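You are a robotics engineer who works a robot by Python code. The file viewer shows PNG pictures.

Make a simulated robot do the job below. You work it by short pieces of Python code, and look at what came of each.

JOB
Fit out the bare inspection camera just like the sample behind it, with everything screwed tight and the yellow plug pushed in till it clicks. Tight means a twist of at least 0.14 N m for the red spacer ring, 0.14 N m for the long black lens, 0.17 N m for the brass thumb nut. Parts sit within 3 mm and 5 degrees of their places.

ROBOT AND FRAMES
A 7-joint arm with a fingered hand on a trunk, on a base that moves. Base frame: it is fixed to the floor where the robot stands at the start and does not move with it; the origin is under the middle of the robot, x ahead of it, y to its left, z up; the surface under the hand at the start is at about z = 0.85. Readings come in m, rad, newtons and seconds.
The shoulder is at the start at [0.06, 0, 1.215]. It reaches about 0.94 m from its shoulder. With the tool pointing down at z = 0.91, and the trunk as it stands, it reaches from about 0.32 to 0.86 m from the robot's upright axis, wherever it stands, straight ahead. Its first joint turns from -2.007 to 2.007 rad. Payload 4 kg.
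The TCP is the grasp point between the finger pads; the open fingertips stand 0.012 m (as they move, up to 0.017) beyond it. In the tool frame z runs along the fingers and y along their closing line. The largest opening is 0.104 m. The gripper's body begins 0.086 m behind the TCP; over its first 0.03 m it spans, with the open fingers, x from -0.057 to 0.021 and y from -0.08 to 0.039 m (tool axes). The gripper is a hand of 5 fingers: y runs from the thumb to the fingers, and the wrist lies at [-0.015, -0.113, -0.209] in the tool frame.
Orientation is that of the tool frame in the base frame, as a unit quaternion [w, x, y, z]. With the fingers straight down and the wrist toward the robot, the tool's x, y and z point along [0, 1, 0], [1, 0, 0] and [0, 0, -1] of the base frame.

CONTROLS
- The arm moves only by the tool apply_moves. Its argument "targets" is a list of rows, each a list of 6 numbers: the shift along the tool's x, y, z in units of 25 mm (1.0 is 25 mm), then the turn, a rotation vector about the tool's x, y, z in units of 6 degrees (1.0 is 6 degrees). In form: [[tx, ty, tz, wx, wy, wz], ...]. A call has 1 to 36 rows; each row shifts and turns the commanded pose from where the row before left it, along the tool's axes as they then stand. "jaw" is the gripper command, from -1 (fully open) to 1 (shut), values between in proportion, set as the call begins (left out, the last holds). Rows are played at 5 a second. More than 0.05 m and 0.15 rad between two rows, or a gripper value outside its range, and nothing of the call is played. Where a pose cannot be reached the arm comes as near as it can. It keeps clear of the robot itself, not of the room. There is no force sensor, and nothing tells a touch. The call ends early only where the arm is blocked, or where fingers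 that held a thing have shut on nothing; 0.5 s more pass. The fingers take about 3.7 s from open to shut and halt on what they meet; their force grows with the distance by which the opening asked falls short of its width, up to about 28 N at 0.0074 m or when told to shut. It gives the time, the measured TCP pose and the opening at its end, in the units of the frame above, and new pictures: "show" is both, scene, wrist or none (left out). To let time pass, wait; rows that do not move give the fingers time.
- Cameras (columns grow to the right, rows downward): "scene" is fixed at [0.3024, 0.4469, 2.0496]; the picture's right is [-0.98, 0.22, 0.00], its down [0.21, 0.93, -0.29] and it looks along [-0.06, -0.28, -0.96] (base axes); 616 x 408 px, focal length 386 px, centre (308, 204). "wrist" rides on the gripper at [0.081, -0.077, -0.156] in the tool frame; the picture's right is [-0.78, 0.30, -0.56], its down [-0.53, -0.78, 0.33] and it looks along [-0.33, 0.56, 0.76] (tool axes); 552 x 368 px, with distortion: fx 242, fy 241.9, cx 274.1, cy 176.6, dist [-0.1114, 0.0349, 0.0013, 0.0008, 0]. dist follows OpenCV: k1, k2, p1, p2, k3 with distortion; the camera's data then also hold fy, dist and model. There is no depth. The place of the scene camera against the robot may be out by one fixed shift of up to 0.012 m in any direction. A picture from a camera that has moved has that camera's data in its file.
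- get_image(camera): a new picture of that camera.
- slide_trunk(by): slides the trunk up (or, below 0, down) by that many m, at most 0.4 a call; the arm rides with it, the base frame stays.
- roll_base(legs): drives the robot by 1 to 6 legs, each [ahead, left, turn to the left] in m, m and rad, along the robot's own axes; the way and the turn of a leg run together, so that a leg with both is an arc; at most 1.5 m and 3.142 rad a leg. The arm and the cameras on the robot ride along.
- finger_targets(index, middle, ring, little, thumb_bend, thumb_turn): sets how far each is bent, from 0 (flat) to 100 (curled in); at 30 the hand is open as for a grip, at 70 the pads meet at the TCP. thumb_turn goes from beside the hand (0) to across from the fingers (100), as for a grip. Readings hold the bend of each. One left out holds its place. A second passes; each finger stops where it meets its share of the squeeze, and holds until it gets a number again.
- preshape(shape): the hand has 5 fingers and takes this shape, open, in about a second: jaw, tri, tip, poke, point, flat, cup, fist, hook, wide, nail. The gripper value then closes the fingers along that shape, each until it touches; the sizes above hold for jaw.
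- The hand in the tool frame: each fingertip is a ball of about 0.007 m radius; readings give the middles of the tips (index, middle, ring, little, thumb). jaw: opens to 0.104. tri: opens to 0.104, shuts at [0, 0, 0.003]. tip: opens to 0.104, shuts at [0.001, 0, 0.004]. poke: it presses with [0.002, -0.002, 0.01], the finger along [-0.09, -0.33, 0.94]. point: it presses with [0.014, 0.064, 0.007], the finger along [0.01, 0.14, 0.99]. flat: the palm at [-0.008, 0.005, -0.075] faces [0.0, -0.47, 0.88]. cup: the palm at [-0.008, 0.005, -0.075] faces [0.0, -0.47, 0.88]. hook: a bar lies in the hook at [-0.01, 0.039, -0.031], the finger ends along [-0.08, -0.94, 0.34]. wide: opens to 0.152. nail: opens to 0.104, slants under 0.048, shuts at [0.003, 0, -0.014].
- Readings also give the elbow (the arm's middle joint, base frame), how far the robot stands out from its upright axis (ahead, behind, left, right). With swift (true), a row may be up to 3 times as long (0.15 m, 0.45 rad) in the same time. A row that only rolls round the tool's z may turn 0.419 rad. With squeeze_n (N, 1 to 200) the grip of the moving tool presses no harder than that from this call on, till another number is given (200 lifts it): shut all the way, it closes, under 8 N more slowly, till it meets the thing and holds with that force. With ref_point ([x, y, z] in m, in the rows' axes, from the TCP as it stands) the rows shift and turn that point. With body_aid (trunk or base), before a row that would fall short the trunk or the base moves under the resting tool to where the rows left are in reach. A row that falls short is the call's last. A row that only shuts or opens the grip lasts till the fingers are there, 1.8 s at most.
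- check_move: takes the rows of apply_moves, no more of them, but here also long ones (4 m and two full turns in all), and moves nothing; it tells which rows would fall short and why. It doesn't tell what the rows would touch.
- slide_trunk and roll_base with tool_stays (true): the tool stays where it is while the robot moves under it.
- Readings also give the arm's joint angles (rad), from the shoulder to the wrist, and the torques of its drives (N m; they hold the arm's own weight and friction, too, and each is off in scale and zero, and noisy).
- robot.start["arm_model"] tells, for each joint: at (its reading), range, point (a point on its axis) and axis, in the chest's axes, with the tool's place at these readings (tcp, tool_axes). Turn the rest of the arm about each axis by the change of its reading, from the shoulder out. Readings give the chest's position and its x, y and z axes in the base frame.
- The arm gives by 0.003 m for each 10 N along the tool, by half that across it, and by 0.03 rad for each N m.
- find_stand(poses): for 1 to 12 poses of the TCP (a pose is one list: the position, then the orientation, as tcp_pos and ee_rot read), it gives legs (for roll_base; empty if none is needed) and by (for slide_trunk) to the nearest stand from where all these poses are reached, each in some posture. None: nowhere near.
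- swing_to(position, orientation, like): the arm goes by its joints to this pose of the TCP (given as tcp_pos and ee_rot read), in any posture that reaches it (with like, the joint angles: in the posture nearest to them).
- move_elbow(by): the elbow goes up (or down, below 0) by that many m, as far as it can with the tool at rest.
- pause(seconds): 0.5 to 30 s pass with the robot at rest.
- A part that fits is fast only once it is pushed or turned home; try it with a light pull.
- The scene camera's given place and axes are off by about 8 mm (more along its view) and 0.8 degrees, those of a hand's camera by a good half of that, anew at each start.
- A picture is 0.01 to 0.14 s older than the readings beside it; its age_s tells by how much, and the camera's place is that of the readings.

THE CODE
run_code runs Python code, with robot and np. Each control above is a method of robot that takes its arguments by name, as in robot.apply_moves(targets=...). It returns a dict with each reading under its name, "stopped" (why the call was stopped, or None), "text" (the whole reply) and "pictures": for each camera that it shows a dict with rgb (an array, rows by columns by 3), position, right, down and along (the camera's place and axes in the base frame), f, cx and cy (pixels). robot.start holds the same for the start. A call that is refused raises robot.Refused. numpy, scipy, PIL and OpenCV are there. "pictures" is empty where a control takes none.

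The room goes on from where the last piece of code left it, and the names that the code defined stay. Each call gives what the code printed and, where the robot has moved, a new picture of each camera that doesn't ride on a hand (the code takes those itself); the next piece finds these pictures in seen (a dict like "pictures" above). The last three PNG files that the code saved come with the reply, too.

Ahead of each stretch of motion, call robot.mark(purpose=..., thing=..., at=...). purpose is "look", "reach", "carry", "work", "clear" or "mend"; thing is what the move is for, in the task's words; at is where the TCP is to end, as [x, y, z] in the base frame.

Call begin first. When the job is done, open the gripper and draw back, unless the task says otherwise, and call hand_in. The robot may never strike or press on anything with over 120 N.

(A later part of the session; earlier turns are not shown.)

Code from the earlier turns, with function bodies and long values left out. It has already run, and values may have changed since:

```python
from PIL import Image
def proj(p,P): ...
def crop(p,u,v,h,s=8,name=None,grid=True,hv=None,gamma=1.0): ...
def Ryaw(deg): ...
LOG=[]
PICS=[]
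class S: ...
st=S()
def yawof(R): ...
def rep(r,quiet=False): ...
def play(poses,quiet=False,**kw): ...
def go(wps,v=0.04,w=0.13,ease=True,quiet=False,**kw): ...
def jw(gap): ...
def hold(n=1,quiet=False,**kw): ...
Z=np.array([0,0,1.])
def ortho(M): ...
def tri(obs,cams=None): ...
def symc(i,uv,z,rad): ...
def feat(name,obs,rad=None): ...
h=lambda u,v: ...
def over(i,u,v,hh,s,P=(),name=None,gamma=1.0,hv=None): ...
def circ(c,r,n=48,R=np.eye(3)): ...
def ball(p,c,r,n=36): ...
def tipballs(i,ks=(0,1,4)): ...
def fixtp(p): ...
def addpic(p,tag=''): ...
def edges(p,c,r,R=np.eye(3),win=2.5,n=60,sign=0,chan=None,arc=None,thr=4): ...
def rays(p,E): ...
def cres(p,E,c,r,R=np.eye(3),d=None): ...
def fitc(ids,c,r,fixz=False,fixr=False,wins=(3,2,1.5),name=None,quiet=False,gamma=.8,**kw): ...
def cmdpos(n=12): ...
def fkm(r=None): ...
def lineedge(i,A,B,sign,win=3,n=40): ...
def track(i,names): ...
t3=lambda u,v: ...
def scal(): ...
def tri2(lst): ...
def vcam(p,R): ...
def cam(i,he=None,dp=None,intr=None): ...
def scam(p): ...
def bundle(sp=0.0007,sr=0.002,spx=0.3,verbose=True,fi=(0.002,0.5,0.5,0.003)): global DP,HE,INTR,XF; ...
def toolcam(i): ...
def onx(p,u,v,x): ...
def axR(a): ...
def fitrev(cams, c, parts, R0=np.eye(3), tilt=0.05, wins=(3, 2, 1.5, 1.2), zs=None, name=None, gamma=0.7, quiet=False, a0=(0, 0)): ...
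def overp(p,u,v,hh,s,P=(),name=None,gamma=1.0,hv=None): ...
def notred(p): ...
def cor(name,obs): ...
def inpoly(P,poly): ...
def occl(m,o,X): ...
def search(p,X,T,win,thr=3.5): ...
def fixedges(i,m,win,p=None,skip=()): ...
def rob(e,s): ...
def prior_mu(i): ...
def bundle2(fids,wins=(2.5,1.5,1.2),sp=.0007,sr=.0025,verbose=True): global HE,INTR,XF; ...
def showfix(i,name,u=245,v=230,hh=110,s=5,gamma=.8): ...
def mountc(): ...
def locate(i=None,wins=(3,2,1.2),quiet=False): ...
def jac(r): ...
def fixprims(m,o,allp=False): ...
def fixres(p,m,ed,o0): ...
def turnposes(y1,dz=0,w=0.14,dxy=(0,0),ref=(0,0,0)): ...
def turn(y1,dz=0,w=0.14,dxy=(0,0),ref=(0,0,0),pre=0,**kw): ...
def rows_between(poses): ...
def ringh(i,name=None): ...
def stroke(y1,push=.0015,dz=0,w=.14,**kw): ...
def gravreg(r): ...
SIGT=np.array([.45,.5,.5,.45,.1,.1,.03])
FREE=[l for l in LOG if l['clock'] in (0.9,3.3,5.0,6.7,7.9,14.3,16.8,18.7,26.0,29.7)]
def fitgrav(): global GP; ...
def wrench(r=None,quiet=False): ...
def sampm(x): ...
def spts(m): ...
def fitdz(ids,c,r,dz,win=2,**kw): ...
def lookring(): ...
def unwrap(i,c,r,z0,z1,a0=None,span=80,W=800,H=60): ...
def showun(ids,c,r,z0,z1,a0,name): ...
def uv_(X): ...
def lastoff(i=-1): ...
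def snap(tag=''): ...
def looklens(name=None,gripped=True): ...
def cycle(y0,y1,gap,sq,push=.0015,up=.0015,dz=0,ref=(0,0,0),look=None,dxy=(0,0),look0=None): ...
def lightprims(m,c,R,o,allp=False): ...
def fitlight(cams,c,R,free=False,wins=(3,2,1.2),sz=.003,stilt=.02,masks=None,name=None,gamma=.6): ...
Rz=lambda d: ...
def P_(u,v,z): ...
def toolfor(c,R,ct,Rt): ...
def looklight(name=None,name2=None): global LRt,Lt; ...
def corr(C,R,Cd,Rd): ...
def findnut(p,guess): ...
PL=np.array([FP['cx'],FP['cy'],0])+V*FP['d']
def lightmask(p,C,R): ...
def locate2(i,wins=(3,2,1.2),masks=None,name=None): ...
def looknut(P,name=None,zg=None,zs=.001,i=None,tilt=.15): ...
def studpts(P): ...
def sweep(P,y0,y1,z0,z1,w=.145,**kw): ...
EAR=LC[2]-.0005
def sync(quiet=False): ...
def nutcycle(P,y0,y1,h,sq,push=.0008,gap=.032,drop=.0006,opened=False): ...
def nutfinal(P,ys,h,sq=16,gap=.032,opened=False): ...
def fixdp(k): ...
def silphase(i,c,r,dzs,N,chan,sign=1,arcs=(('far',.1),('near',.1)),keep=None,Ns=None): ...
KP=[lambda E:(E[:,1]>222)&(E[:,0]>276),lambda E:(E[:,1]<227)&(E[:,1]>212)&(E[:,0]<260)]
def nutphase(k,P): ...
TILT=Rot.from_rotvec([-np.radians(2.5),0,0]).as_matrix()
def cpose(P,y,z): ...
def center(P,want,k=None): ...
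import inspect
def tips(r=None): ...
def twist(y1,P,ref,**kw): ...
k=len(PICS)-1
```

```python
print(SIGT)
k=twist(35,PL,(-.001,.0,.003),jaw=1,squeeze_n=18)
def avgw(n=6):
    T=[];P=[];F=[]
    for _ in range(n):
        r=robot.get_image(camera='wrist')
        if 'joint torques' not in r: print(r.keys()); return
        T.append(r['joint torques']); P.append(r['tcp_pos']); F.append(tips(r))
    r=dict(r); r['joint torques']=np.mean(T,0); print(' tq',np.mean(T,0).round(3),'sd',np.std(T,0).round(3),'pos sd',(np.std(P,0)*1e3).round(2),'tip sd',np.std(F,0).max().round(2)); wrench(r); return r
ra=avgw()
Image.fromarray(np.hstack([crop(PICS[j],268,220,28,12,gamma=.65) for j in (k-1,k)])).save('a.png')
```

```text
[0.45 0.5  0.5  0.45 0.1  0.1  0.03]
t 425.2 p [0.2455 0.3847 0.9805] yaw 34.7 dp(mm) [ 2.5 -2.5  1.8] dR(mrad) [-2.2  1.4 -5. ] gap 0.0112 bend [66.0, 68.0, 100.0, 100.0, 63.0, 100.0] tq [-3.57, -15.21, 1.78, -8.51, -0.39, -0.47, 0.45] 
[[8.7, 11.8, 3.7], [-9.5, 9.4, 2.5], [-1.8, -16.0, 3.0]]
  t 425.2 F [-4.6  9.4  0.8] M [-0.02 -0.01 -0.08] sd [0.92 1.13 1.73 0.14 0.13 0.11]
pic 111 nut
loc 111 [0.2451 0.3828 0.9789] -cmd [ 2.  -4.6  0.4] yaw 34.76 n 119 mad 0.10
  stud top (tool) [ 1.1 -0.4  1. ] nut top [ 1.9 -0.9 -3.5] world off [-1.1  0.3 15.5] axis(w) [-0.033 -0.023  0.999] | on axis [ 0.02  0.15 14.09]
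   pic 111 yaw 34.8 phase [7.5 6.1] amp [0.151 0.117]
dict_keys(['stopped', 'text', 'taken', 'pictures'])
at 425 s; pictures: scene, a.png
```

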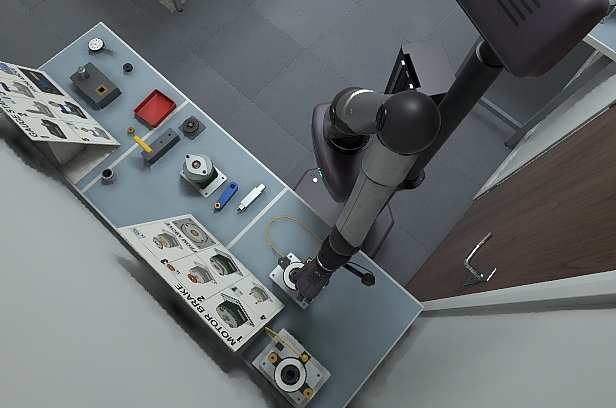

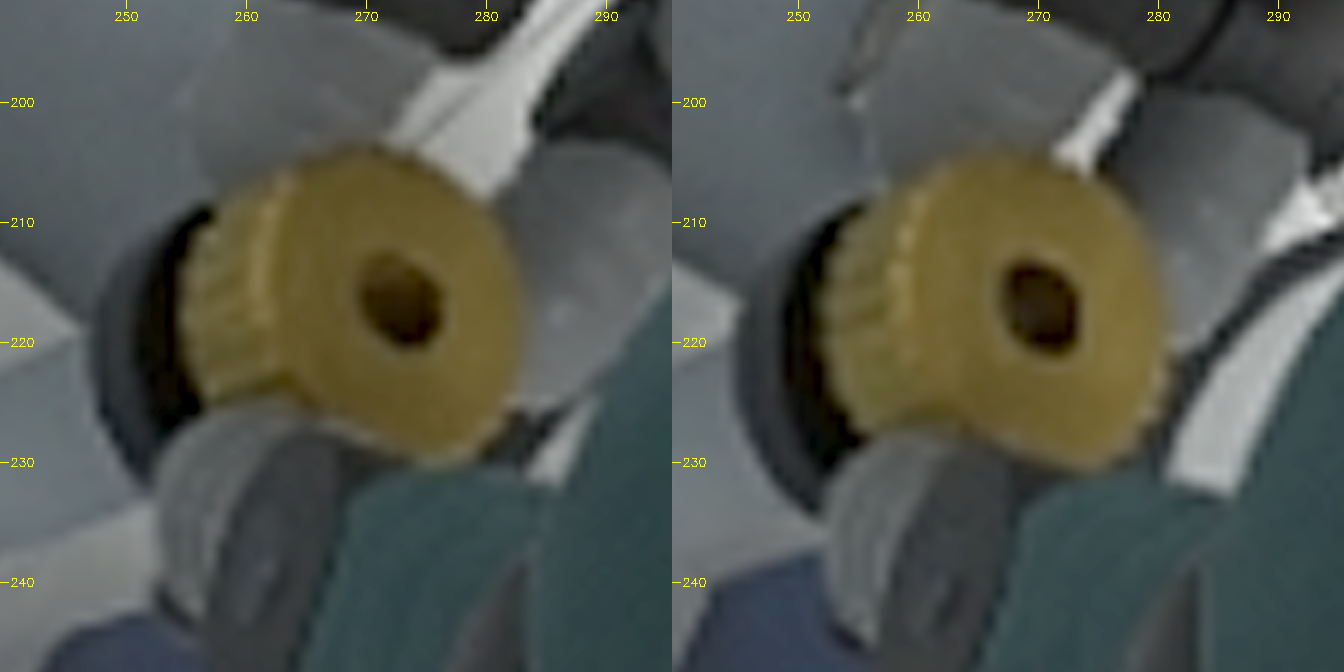

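```python
robot.mark(purpose='work',thing='brass thumb nut',at=[0.2442,0.3834,0.9795])
hold(1,jaw=jw(.034)); FREE.append(LOG[-1]); sync(); wrench(); print(tips().tolist())
looknut(PL,zg=-.001,zs=.003,tilt=.01); k=len(PICS)-1; nutphase(k,PL); k0=k
R=Ryaw(75)@TILT; off=np.array([.0005,-.0011,.0003]); p=PL+Z*(EAR+.009)-R@np.array([-.0042,-.0005,.0032])-off
go([(p,R)],w=.148); st.y=75; FREE.append(LOG[-1]); sync(); wrench(); print(tips().tolist())
looknut(PL,zg=-.001,zs=.003,tilt=.01); k=len(PICS)-1; nutphase(k,PL); print('nut in tool',center(PL,np.zeros(3))*1e3)
Image.fromarray(np.hstack([crop(PICS[j],268,220,28,12,gamma=.65) for j in (k0,k)])).save('a.png')
```

```text
t 427.3 p [0.2441 0.3875 0.9783] yaw 35.0 dp(mm) [ 1.   0.2 -0.3] dR(mrad) [ 2.4  1.2 -0.5] gap 0.0365 bend [57.0, 57.0, 95.0, 96.0, 55.0, 100.0] tq [0.42, -12.37, -0.98, -4.08, -0.21, -0.94, 0.06] 
sync dp [-0.  -0.5  0.3] dR [0.3 0.1 0. ] res 0.15
  t 427.3 F [ 1.   1.6 -2.3] M [ 0.03 -0.01 -0.  ] sd [0.92 1.14 1.72 0.14 0.13 0.11]
[[9.2, 23.6, 3.9], [-8.7, 24.6, 3.4], [0.3, -24.7, 1.9]]
pic 112 nut
loc 112 [0.2436 0.3864 0.9786] -cmd [ 0.5 -0.4 -0.2] yaw 34.96 n 119 mad 0.10
  stud top (tool) [-2.8 -1.2  0.7] nut top [-2.7 -1.1 -2.7] world off [-0.1  0.  14.3] axis(w) [-0.033 -0.027  0.999] | on axis [-0.   -0.   14.23]
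   pic 112 yaw 35.0 phase [6.2 7.1] amp [0.084 0.11 ]
t 429.1 p [0.2395 0.3863 0.9781] yaw 74.9 dp(mm) [-0.2  0.4 -0.7] dR(mrad) [-3.   2.1 -1. ] gap 0.0365 bend [57.0, 57.0, 95.0, 96.0, 55.0, 100.0] tq [0.33, -12.41, 1.71, -4.12, -0.15, -0.84, 0.08] 
sync dp [ 0.1  0.1 -0.1] dR [-0.3  0.3  0.2] res 0.31
  t 429.1 F [-0.1  0.3 -0.5] M [-0.01  0.06 -0.02] sd [0.76 1.17 1.74 0.14 0.14 0.11]
[[9.2, 23.6, 3.9], [-8.7, 24.6, 3.4], [0.3, -24.7, 1.9]]
pic 113 nut
loc 113 [0.2398 0.3853 0.9784] -cmd [-0.  -0.7 -0.3] yaw 74.96 n 178 mad 0.12
  stud top (tool) [-4.8 -0.7  0.4] nut top [-5.  -0.1 -2.5] world off [ 0.4  0.3 14. ] axis(w) [-0.005 -0.037  0.999] | on axis [-0.04  0.07 14.63]
   pic 113 yaw 75.0 phase [6.7 6.1] amp [0.091 0.151]
nut in tool [-4.7575 -0.7349  2.4396]
at 429 s; pictures: scene, a.png
```

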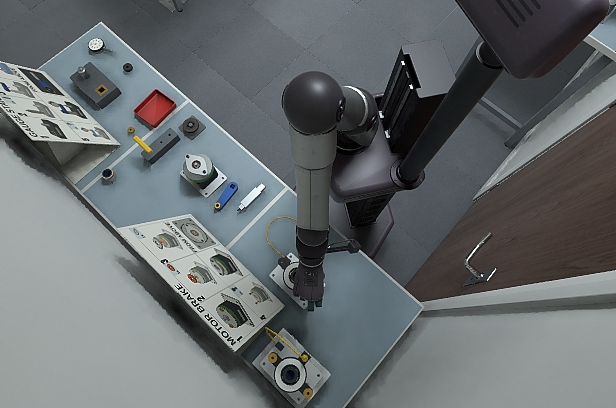

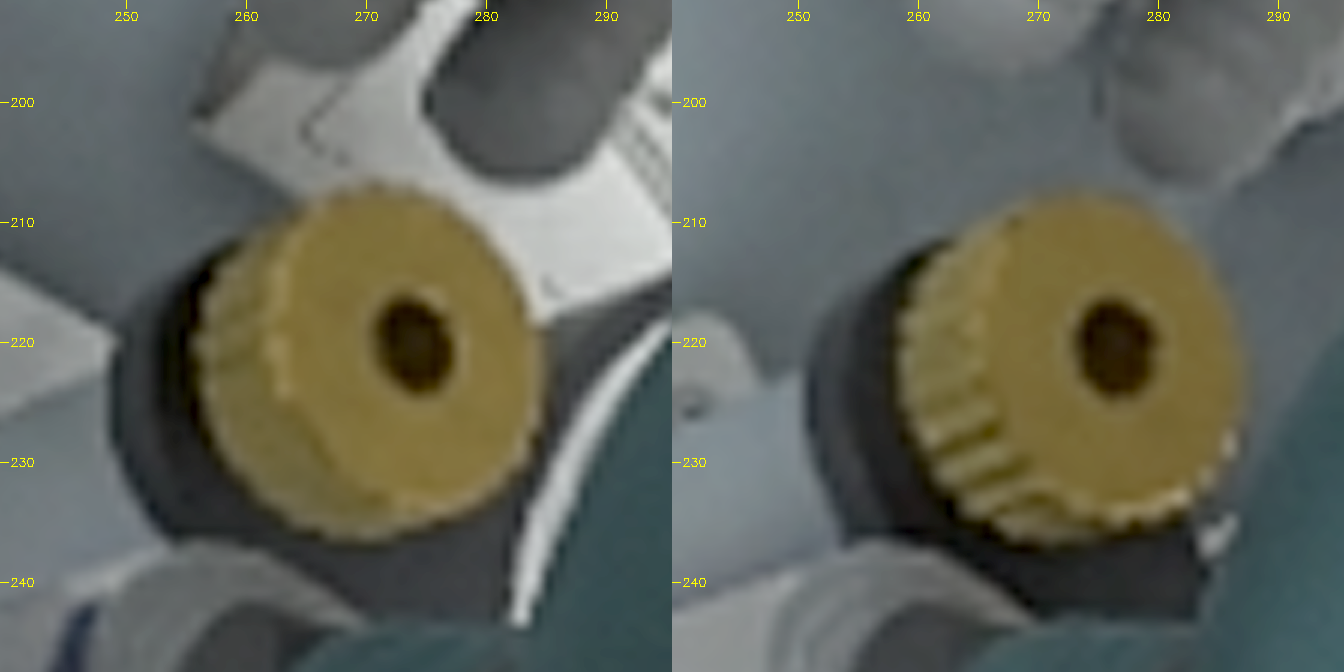

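```python
play([(st.cp+st.cR@np.array([-.0005,0,-.0006]),st.cR)],squeeze_n=22)
rep(robot.finger_targets(middle=76,thumb_bend=76)); print(tips().tolist(), st.r['shape']); wrench(); sync()
looknut(PL,zg=-.001,zs=.003,tilt=.01); k=len(PICS)-1; nutphase(k,PL); print('nut in tool',center(PL,np.zeros(3))*1e3)
Image.fromarray(np.hstack([crop(PICS[j],268,220,28,12,gamma=.65) for j in (k-1,k)])).save('a.png'); print(st.r['text'])
```

```text
t 429.5 p [0.2395 0.3863 0.978 ] yaw 74.8 dp(mm) [-0.7  0.5 -1.3] dR(mrad) [-2.5  3.9 -3.2] gap 0.0365 bend [57.0, 57.0, 95.0, 96.0, 55.0, 100.0] tq [0.52, -12.93, 1.96, -4.05, -0.16, -0.82, 0.08] 
t 430.9 p [0.2419 0.3884 0.9789] yaw 74.9 dp(mm) [ 1.7  2.6 -0.4] dR(mrad) [-2.5  3.9 -1.2] gap 0.0005 bend [57.0, 70.0, 95.0, 96.0, 81.0, 100.0] tq [0.3, -12.01, 1.24, -1.99, -0.14, 0.02, 0.0] 
[[9.2, 23.6, 3.9], [-9.4, 11.4, -0.8], [3.4, 14.7, -6.5]] fingers
  t 430.9 F [-1.5 -4.3  0.6] M [-0.03  0.02 -0.01] sd [0.76 1.17 1.73 0.14 0.14 0.11]
sync dp [ 0.1 -0.   0.1] dR [ 0.4  0.6 -0.5] res 0.28
pic 114 nut
loc 114 [0.2412 0.3874 0.9787] -cmd [ 0.8  1.6 -0.7] yaw 74.88 n 173 mad 0.12
  stud top (tool) [-3.9 -3.1  0.7] nut top [-4.2 -3.1 -2.2] world off [ 0.2 -0.2 13.8] axis(w) [-0.005 -0.04   0.999] | on axis [ 0.12 -0.21 13.98]
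   pic 114 yaw 74.9 phase [14.4  6.9] amp [0.136 0.091]
nut in tool [-3.9591 -3.16    2.6827]
clock: 430.9
tcp_pos: [0.2419, 0.3884, 0.9789]
ee_rot: [0.001, 0.131, 0.991, 0.02]
finger_gap: 0.0005
shape: fingers
bend: [57.0, 70.0, 95.0, 96.0, 81.0, 100.0]
fingertips: [[0.0092, 0.0236, 0.0039], [-0.0094, 0.0114, -0.0008], [-0.0249, -0.0068, -0.0561], [-0.0357, -0.0083, -0.0616], [0.0034, 0.0147, -0.0065]]
joint angles: [-0.737, 0.581, 0.309, 2.22, -0.222, -0.297, -0.131]
joint torques: [0.3, -12.01, 1.24, -1.99, -0.14, 0.02, 0.0]
elbow: [0.2011, 0.1252, 1.5062]
trunk travel left (down, up): [-0.795, 0.195]
robot x, y, heading: [-0.0009, -0.0033, 0.0]
stands out: [0.307, 0.276, 0.439, 0.276]
chest position: [0.0014, 0.0026, 1.2146]
chest axes: [[1.0, -0.0001, -0.001], [0.0001, 1.0, -0.0023], [0.001, 0.0023, 1.0]]
at 431 s; pictures: scene, a.png
```

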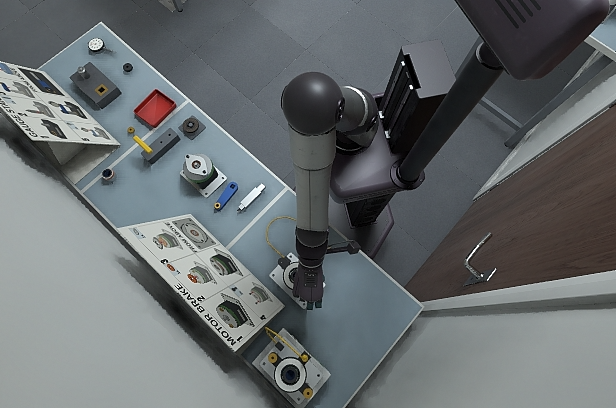

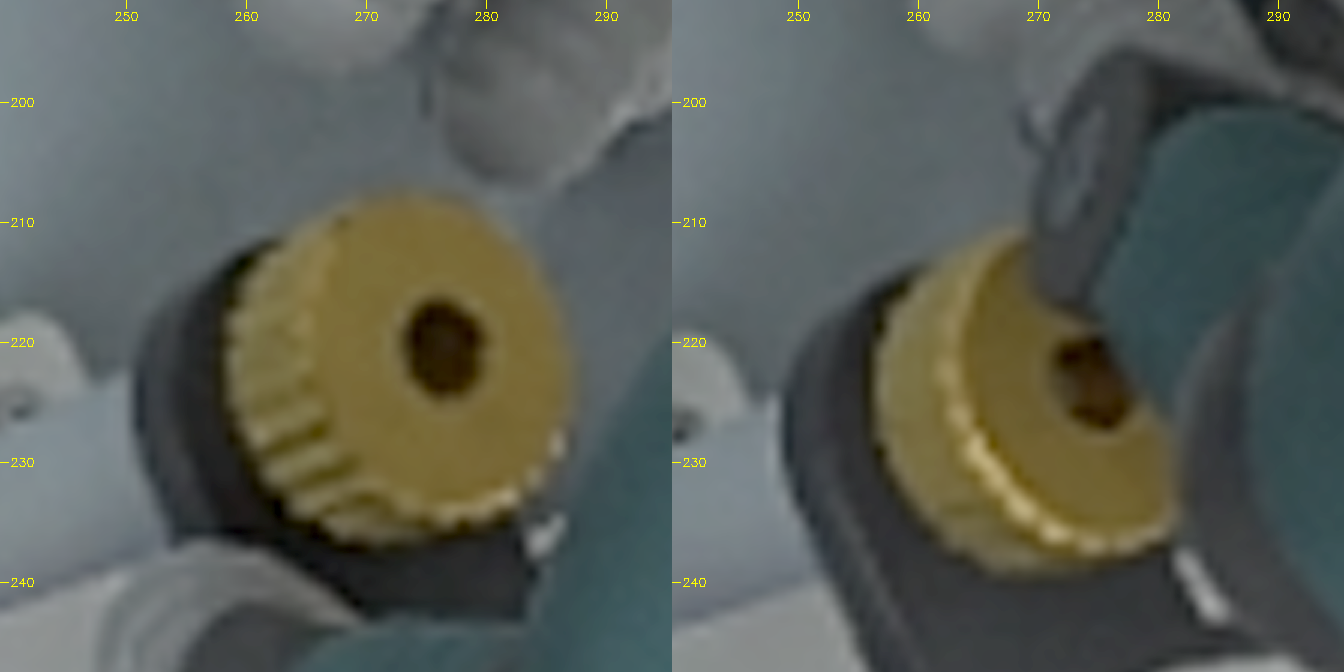

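```python
robot.mark(purpose='mend',thing='brass thumb nut',at=[0.245,0.388,0.995])
go([(st.cp+np.array([0.001,.003,.014]),st.cR)],v=.008,ease=False); print(tips().tolist()); wrench()
R=Ryaw(55)@TILT; p=PL+Z*(EAR+.009)-R@np.array([.001,-.003,.0032])-off
go([(p+Z*.015,R)],jaw=jw(.030),w=.148); st.y=55; hold(1,jaw=jw(.030)); print(tips().tolist(),st.r['shape']); wrench(); sync()
k=snap('above'); locate2(k); print('nut in tool',center(PL,np.zeros(3))*1e3)
crop(PICS[k],266,220,60,8,'a.png',gamma=.7);
```

```text
t 432.0 p [0.2412 0.3888 0.9943] yaw 74.7 dp(mm) [-0.1 -0.   0.9] dR(mrad) [-4.9  3.6 -4.7] gap 0.0226 bend [57.0, 75.0, 95.0, 96.0, 69.0, 100.0] tq [-0.69, -10.96, 1.73, -4.24, 0.02, -0.8, 0.06] 
[[9.2, 23.6, 3.9], [-10.1, 0.8, -7.0], [0.2, -12.7, 3.5]]
  t 432.0 F [-0.3  2.5 -4.5] M [-0.02 -0.03 -0.07] sd [0.78 1.18 1.72 0.14 0.14 0.11]
t 433.6 p [0.2452 0.3859 0.9938] yaw 55.1 dp(mm) [-0.9 -0.4 -0.1] dR(mrad) [-3.7  0.2  1.5] gap 0.0304 bend [59.0, 59.0, 95.0, 96.0, 58.0, 100.0] tq [-0.3, -12.11, -0.16, -4.36, -0.04, -0.97, 0.07] 
t 433.9 p [0.245  0.3861 0.9937] yaw 55.1 dp(mm) [-1.1 -0.2 -0.2] dR(mrad) [-3.7  0.2  1.5] gap 0.0304 bend [59.0, 59.0, 95.0, 96.0, 58.0, 100.0] tq [-0.33, -12.13, -0.12, -4.24, -0.12, -0.9, 0.01] 
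[[9.2, 22.0, 4.4], [-7.5, 22.5, 3.2], [-0.1, -23.3, 2.7]] tri
  t 433.9 F [-0.1  0.5 -0.7] M [ 0.01 -0.02  0.01] sd [0.82 1.15 1.67 0.14 0.14 0.11]
sync dp [-0.   0.2 -0.3] dR [-0.3 -0.1 -0.1] res 0.23
pic 115 above
loc 115 [0.2456 0.3859 0.9936] -cmd [-0.6 -0.6 -0.1] yaw 55.04 n 149 mad 0.09
nut in tool [-0.2987 -3.531  17.5342]
at 434 s; pictures: scene, a.png
```

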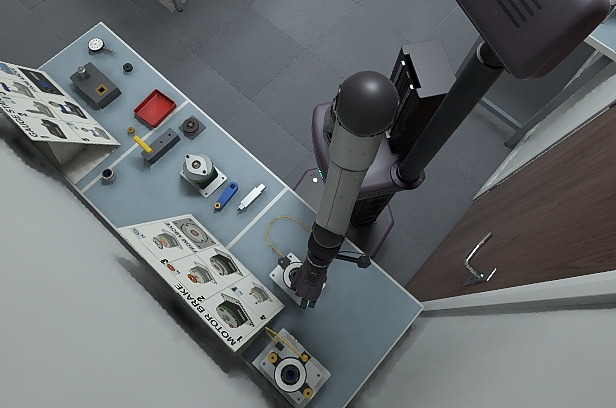

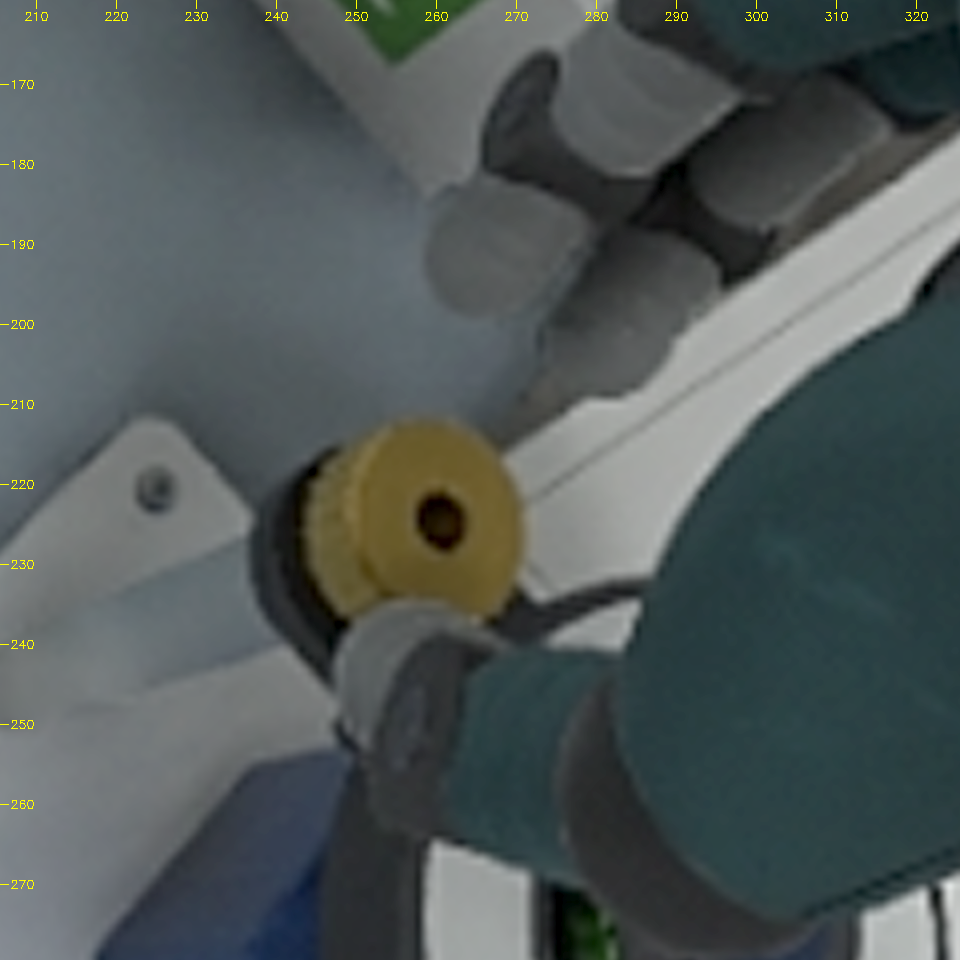

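```python
def status(P,z=None,ph=True):
    w_=wrench(quiet=True); k=snap('st'); c=locate2(k); n=center(P,np.zeros(3))*1e3; Ft=c['tR'].T@w_[:3]
    print('  tips',tips().tolist(),'nut',n.round(1),'F(tool)',Ft.round(1),'M(tool)',(c['tR'].T@w_[3:]).round(2),'Mz about nut %.2f'%((c['tR'].T@w_[3:])[2]-np.cross(n*1e-3,Ft)[2]),'read-loc',((np.array(st.r['tcp_pos'])-c['tp'])*1e3).round(1))
    if ph: nutphase(k,P)
    return k
def tstep(d,n=2,**kw):
    p0=st.cp.copy(); R=st.cR; H=Ryaw(yawof(R)); return play([(p0+H@np.array(d)*1e-3*(j+1)/n,R) for j in range(n)],**kw)
robot.mark(purpose='work',thing='brass thumb nut',at=[0.252,0.394,0.9787])
H=Ryaw(55); p0=st.cp-Z*.0149
go([(p0,st.cR),(p0+H@np.array([0,.009,0]),st.cR)],v=.005,ease=False); sync(True)
ids=[status(PL)]
Image.fromarray(np.hstack([crop(PICS[j],266,228,32,12,gamma=.65) for j in ids])).save('a.png')
```

```text
t 435.5 p [0.2492 0.394  0.9795] yaw 55.0 dp(mm) [-2.1  0.1  0.7] dR(mrad) [-7.2  1.6 -0.4] gap 0.0324 bend [59.0, 59.0, 95.0, 96.0, 56.0, 100.0] tq [-0.15, -13.35, -0.31, -5.46, -0.06, -1.68, 0.03] 
pic 116 st
loc 116 [0.249  0.3926 0.9791] -cmd [-2.  -1.1  0.1] yaw 55.05 n 150 mad 0.09
  tips [[9.2, 22.0, 4.4], [-7.5, 22.5, 3.2], [-0.4, -27.0, 4.2]] nut [ -1.3 -10.5   2.8] F(tool) [0.2 3.8 1.4] M(tool) [-0.09 -0.05  0.01] Mz about nut 0.01 read-loc [0.2 1.4 0.4]
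   pic 116 yaw 55.0 phase [ 8.4 13.5] amp [0.063 0.084]
at 436 s; pictures: scene, a.png
```

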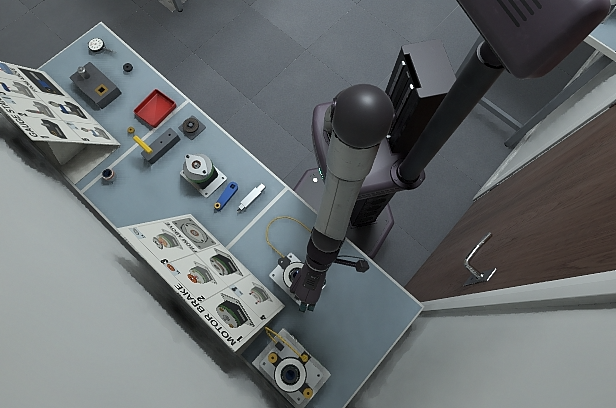

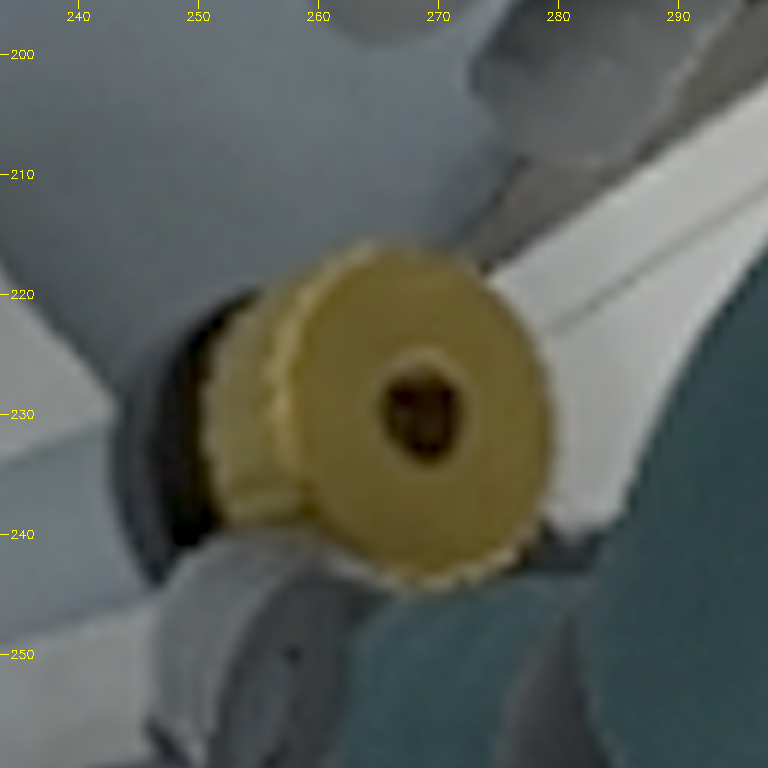

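```python
tstep([6,10,0],3); sync(True); ids.append(status(PL))
Image.fromarray(np.hstack([crop(PICS[j],268,232,32,12,gamma=.65) for j in ids[-2:]])).save('a.png')
```

```text
t 436.8 p [0.2491 0.3997 0.9784] yaw 55.0 dp(mm) [-2.8 -5.7 -0.6] dR(mrad) [-14.3   5.6  -0.6] gap 0.0322 bend [59.0, 59.0, 95.0, 96.0, 56.0, 100.0] tq [0.69, -15.68, -1.56, -9.79, 0.04, -3.64, 0.13] 
pic 117 st
loc 117 [0.2486 0.3998 0.9775] -cmd [-3.3 -5.3 -1.4] yaw 55.04 n 156 mad 0.09
  tips [[9.2, 22.0, 4.4], [-7.5, 22.5, 3.2], [0.5, -30.1, 4.2]] nut [ -5.8 -16.    1.2] F(tool) [-0.5 12.7  1.7] M(tool) [-0.15 -0.07  0.05] Mz about nut 0.13 read-loc [ 0.5 -0.1  0.9]
Traceback (most recent call last):
  File "code107", line 5, in status
    if ph: nutphase(k,P)
           ~~~~~~~~^^^^^
  File "code91", line 3, in nutphase
    z_=silphase(k,P+Z*EAR,.0108,(.0143,.0052),24,[-.6,-.4,0],sign=0,keep=KP); print('   pic',k,'yaw %.1f'%yawof(cam(k)['tR']),'phase',(np.degrees(np.angle(z_))/24%15).round(1),'amp',abs(z_).round(3))
  File "code90", line 7, in silphase
    d=rays(p,E); X=p['position']+d*((C[2]-p['position'][2])/d[:,2])[:,None]-C; a=np.arctan2(X[:,1],X[:,0]); rr=np.hypot(X[:,0],X[:,1])*1e3
  File "code8", line 23, in rays
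    xy=cv2.undistortPointsIter(np.array(E,float).reshape(-1,1,2),K,np.array(p['dist'],float),None,None,(3,100,1e-10))[:,0]
       ~~~~~~~~~~~~~~~~~~~~~~~^^^^^^^^^^^^^^^^^^^^^^^^^^^^^^^^^^^^^^^^^^^^^^^^^^^^^^^^^^^^^^^^^^^^^^^^^^^^^^^^^^^^^^^
cv2.error: OpenCV(4.12.0) /io/opencv/modules/calib3d/src/undistort.dispatch.cpp:347: error: (-215:Assertion failed) CV_IS_MAT(_src) && CV_IS_MAT(_dst) && (_src->rows == 1 || _src->cols == 1) && (_dst->rows == 1 || _dst->cols == 1) && _src->cols + _src->rows - 1 == _dst->rows + _dst->cols - 1 && (CV_MAT_TYPE(_src->type) == CV_32FC2 || CV_MAT_TYPE(_src->type) == CV_64FC2) && (CV_MAT_TYPE(_dst->type) == CV_32FC2 || CV_MAT_TYPE(_dst->type) == CV_64FC2) in function 'cvUndistortPointsInternal'
at 437 s; pictures: scene
```

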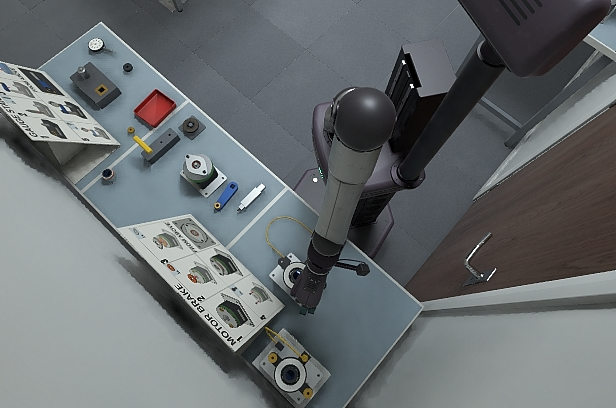

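```python
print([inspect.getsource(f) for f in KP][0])
Image.fromarray(np.hstack([crop(PICS[j],270,234,32,12,gamma=.65) for j in (116,117)])).save('a.png')
def nutphase(k,P,lo=-55,hi=25):
    # knurl phase from the lower near edge, over an arc set about the camera's bearing
    p=cam(k); out=[]
    for dz,arc in ((.0052,('near',.1)),(.0143,('far',.1))):
        C=P+Z*(EAR+dz); E=edges(p,C,.0108,win=1.5,n=360,sign=0,chan=[-.6,-.4,0],arc=arc)
        ok=np.ones(len(E),bool)
        for j,rad in ((0,.0085),(1,.0085),(4,.011)):
            X=p['tp']+p['tR']@p['tips'][j]; ok&=np.linalg.norm(E-proj(p,X)[0],axis=1)>rad*p['f']/np.linalg.norm(X-p['position'])
        E=E[ok]
        if len(E)<30: out.append((np.nan,0,len(E))); continue
        d=rays(p,E); X=p['position']+d*((C[2]-p['position'][2])/d[:,2])[:,None]-C; a=np.arctan2(X[:,1],X[:,0]); rr=np.hypot(X[:,0],X[:,1])*1e3
        A=np.c_[np.cos(24*a),np.sin(24*a),np.ones_like(a),np.cos(a),np.sin(a),np.cos(2*a),np.sin(2*a)]; w=np.ones(len(a))
        for _ in range(5): x=np.linalg.lstsq(A*w[:,None],rr*w,rcond=None)[0]; w=1/np.sqrt(1+((A@x-rr)/.1)**2)
        z_=x[0]+1j*x[1]; out.append((round(np.degrees(np.angle(z_))/24%15,1),round(abs(z_),3),len(E)))
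    print('   pic',k,'yaw %.1f'%yawof(p['tR']),'near',[float(x) for x in out[0]],'far',[float(x) for x in out[1]])
for k in range(104,118): nutphase(k,PL)
im=showun([105,106,107,108,109,111,112,113,114,115,116,117],PL+Z*EAR,.0108,.0055,.0135,195,'b.png')
```

```text
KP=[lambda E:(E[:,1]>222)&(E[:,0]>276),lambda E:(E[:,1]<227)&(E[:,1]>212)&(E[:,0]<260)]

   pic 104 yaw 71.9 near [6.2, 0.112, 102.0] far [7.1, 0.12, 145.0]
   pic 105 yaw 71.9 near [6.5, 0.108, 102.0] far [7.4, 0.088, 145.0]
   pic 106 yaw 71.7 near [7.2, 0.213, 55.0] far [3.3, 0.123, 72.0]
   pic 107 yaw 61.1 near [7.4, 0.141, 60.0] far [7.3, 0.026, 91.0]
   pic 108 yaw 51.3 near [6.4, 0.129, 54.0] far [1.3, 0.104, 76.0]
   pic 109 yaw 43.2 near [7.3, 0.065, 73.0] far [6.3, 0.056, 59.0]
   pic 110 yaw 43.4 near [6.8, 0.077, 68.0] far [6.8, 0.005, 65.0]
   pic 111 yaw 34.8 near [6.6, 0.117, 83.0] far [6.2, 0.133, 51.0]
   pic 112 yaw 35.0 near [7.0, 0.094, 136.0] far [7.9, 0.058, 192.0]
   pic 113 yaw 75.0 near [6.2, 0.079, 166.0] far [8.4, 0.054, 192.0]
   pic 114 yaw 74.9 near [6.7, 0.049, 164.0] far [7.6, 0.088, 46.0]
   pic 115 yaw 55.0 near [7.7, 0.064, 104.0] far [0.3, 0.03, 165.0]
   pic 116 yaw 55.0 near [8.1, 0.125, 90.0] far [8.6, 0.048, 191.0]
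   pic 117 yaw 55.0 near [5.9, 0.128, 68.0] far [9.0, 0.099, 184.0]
at 437 s; pictures: a.png, b.png
```

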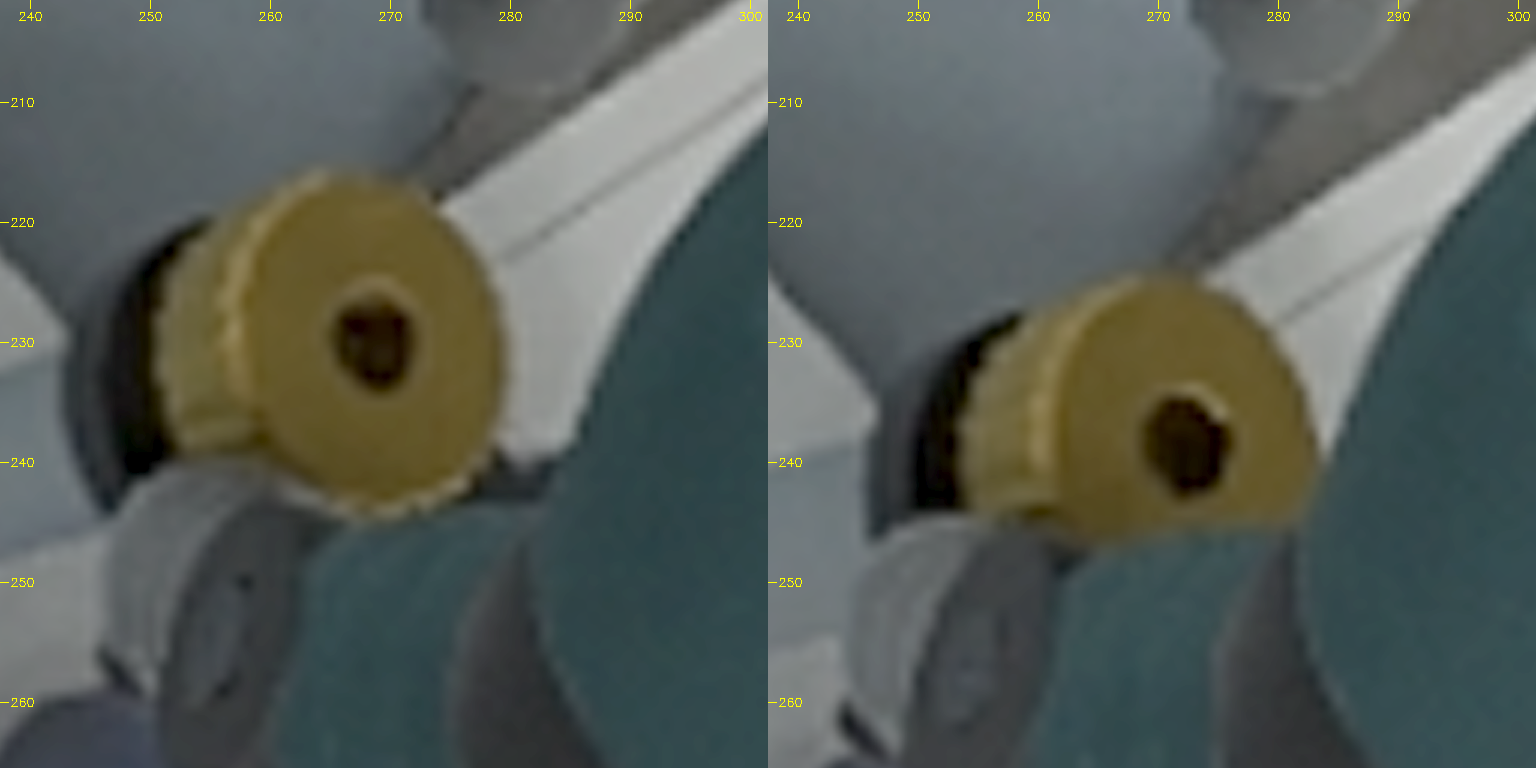

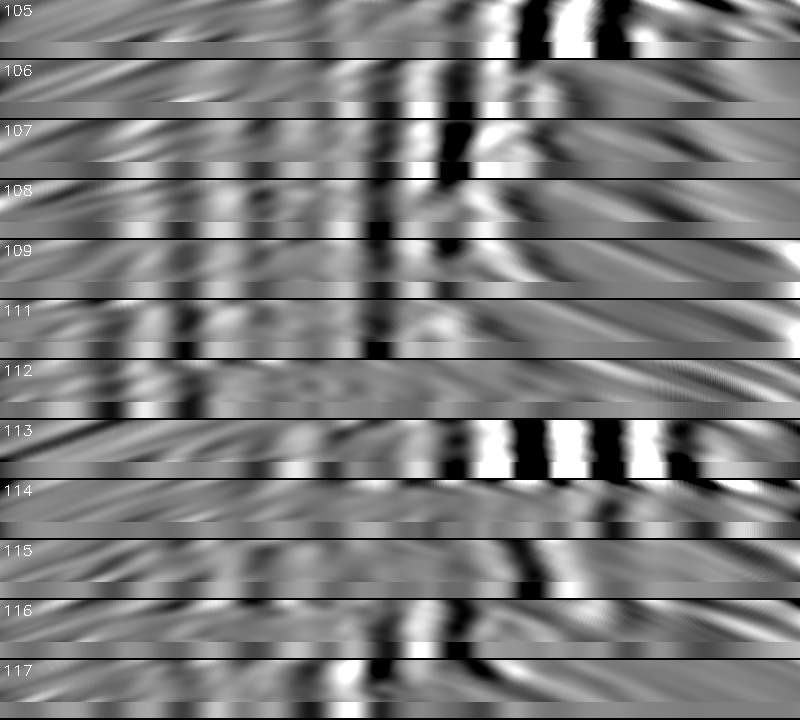

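```python
rep(robot.pause(seconds=3)); k=status(PL)
Image.fromarray(np.hstack([crop(PICS[j],270,234,32,12,gamma=.65) for j in (117,k)])).save('a.png')
```

```text
t 439.8 p [0.2594 0.4146 0.9838] yaw 54.8 dp(mm) [7.5 9.5 4.9] dR(mrad) [13.3 -7.4 -2.5] gap 0.0331 bend [59.0, 59.0, 95.0, 96.0, 51.0, 100.0] tq [-0.74, -4.51, 0.93, 9.91, -0.1, 5.31, -0.47] 
pic 118 st
loc 118 [0.2588 0.4144 0.9844] -cmd [6.8 9.3 5.5] yaw 54.80 n 144 mad 0.09
  tips [[9.2, 22.0, 4.4], [-7.5, 22.5, 3.2], [2.2, -15.4, 2.3]] nut [ -5.9 -34.2   6.6] F(tool) [ -2.5 -25.6   6.1] M(tool) [ 0.19  0.01 -0.05] Mz about nut -0.12 read-loc [ 0.6  0.2 -0.6]
   pic 118 yaw 54.8 near [10.1, 0.083, 169.0] far [7.0, 0.19, 85.0]
at 440 s; pictures: scene, a.png
```

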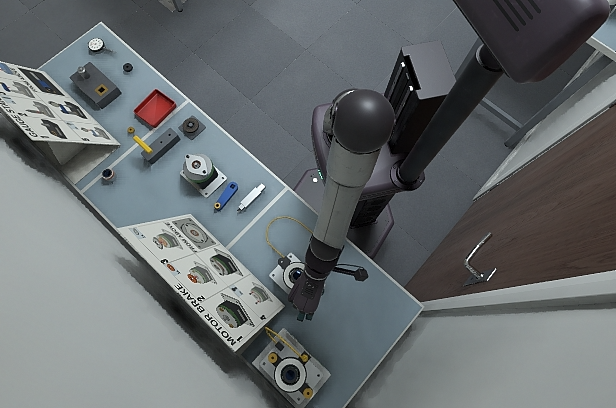

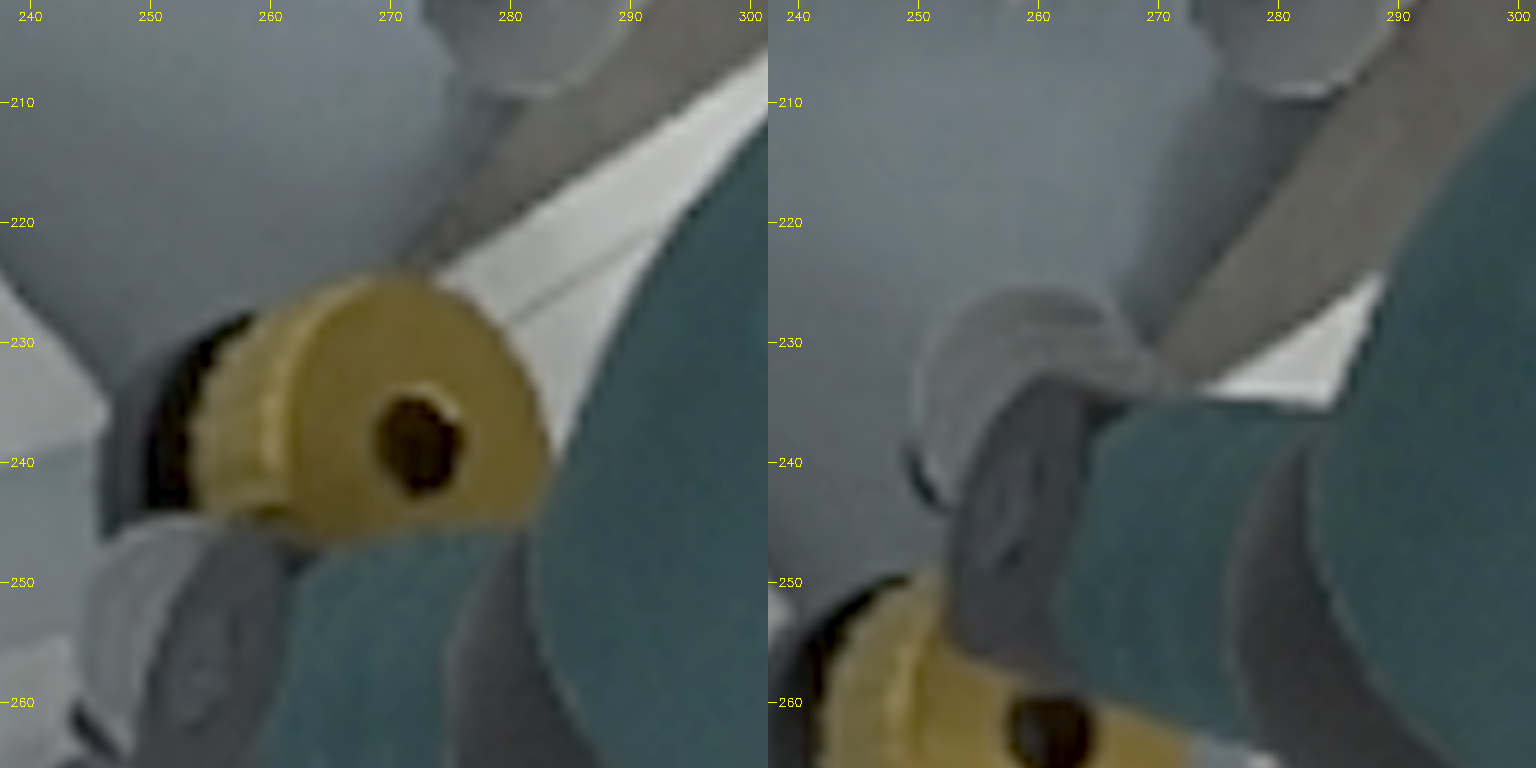

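```python
robot.mark(purpose='mend',thing='brass thumb nut',at=[0.262,0.420,0.998])
H=Ryaw(55); p0=st.cp.copy()
play([(p0+H@np.array([0,.012,-.006]),st.cR),(p0+H@np.array([0,.017,-.013]),st.cR),(p0+H@np.array([0,.015,-.020]),st.cR)]); sync(); k=status(PL)
crop(PICS[k],266,250,70,7,'a.png',gamma=.7); print(st.r['text'])
```

```text
t 441.0 p [0.2607 0.4165 1.0004] yaw 55.0 dp(mm) [ 0.2 -0.9  1.5] dR(mrad) [-4.6  2.4 -0.1] gap 0.0414 bend [59.0, 59.0, 95.0, 96.0, 47.0, 100.0] tq [-0.35, -13.21, -0.44, -4.77, 0.0, -0.83, -0.03] 
sync dp [0.5 1.2 0.2] dR [-0.1 -0.9  0.1] res 0.27
pic 119 st
loc 119 [0.2594 0.4168 0.9985] -cmd [-1.6 -1.8 -0.6] yaw 54.99 n 150 mad 0.10
  tips [[9.2, 22.0, 4.4], [-7.5, 22.5, 3.2], [-1.6, -33.1, 3.3]] nut [ -6.7 -36.9  21.2] F(tool) [ 0.  -0.1  0.5] M(tool) [ 0.01 -0.05  0.  ] Mz about nut -0.00 read-loc [ 1.3 -0.3  1.9]
   pic 119 yaw 55.0 near [8.8, 0.119, 165.0] far [7.0, 0.186, 71.0]
clock: 441.0
tcp_pos: [0.2607, 0.4165, 1.0004]
ee_rot: [0.006, 0.301, 0.954, 0.018]
finger_gap: 0.0414
shape: tri
bend: [59.0, 59.0, 95.0, 96.0, 47.0, 100.0]
fingertips: [[0.0092, 0.022, 0.0044], [-0.0075, 0.0225, 0.0032], [-0.0249, -0.0068, -0.0561], [-0.0357, -0.0083, -0.0616], [-0.0016, -0.0331, 0.0033]]
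joint angles: [-1.223, 0.538, -0.096, 2.131, 0.363, -0.215, -0.185]
joint torques: [-0.35, -13.21, -0.44, -4.77, 0.0, -0.83, -0.03]
elbow: [0.1199, 0.166, 1.5153]
joints allow a turn about the tool's z of: [0.175, -4.014]
trunk travel left (down, up): [-0.795, 0.195]
robot x, y, heading: [-0.0012, -0.0039, 0.0]
stands out: [0.323, 0.276, 0.467, 0.276]
chest position: [-0.0002, 0.0011, 1.2124]
chest axes: [[1.0, -0.0001, -0.0006], [0.0001, 1.0, -0.002], [0.0006, 0.002, 1.0]]
at 441 s; pictures: scene, a.png
```

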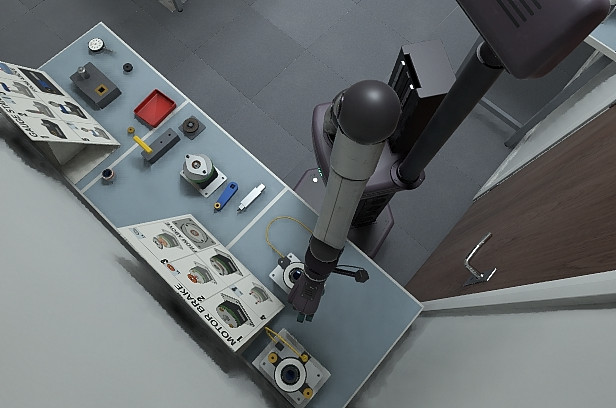

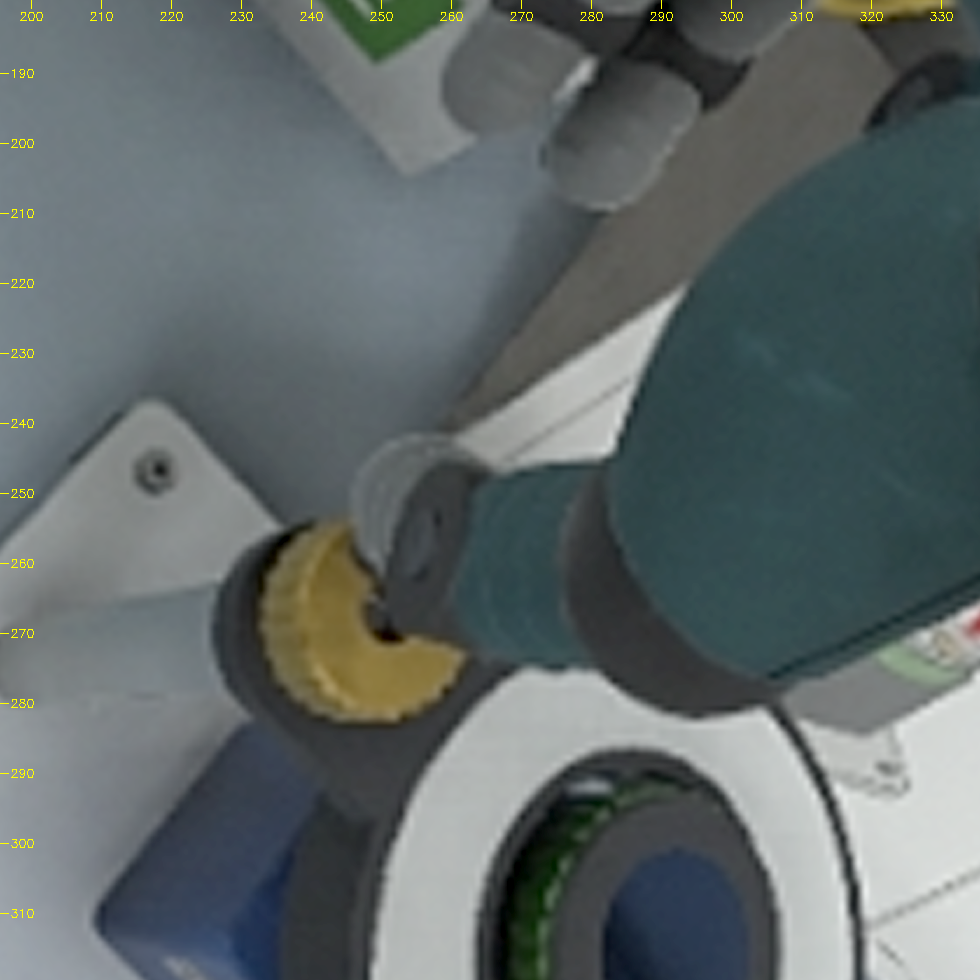

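```python
robot.mark(purpose='reach',thing='brass thumb nut',at=[0.2442,0.3834,0.979])
R=Ryaw(78)@TILT; off=np.array([.0003,-.0005,.0002]); W2=np.array([-.0005,-.001,.0028]); p=PL+Z*(EAR+.009)-R@W2-off
go([(p+Z*.02,R),(p+Z*.016,R)],v=.012,w=.14,jaw=jw(.032),ease=False); print(tips().tolist()); go([(p,R)],v=.007,ease=False); st.y=78; sync(); k=status(PL); FREE.append(LOG[-1])
crop(PICS[k],268,220,32,12,'a.png',gamma=.65); im=showun([105,113,k],PL+Z*EAR,.0108,.0055,.0135,195,'b.png')
```

```text
t 442.6 p [0.2435 0.3856 0.9927] yaw 78.1 dp(mm) [-0.1  0.7 -1.8] dR(mrad) [ 2.2 -3.7  0.9] gap 0.0316 bend [58.0, 58.0, 95.0, 96.0, 58.0, 100.0] tq [0.6, -12.03, 2.15, -4.03, -0.15, -0.9, 0.06] 
[[8.8, 22.4, 3.9], [-8.2, 22.5, 4.0], [0.4, -24.2, 3.3]]
t 443.6 p [0.2433 0.3827 0.9769] yaw 77.9 dp(mm) [-0.3 -2.2 -1.6] dR(mrad) [ 2.5 -1.7 -1.1] gap 0.0316 bend [58.0, 58.0, 95.0, 96.0, 58.0, 100.0] tq [-0.53, -12.35, 1.64, -3.89, -0.03, -1.0, -0.04] 
sync dp [-0.6 -0.5 -0. ] dR [-0.2  0.8 -0.1] res 0.19
pic 120 st
loc 120 [0.2433 0.3835 0.978 ] -cmd [ 0.3 -0.9 -0.5] yaw 78.03 n 178 mad 0.10
  tips [[8.8, 22.4, 3.9], [-8.2, 22.5, 4.0], [0.4, -24.2, 3.3]] nut [-0.8  0.   2.1] F(tool) [-0.1  1.2  1.9] M(tool) [-0.02 -0.07 -0.  ] Mz about nut -0.00 read-loc [-0.  -0.8 -1.1]
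   pic 120 yaw 78.0 near [8.3, 0.102, 168.0] far [7.0, 0.11, 149.0]
at 444 s; pictures: scene, a.png, b.png
```

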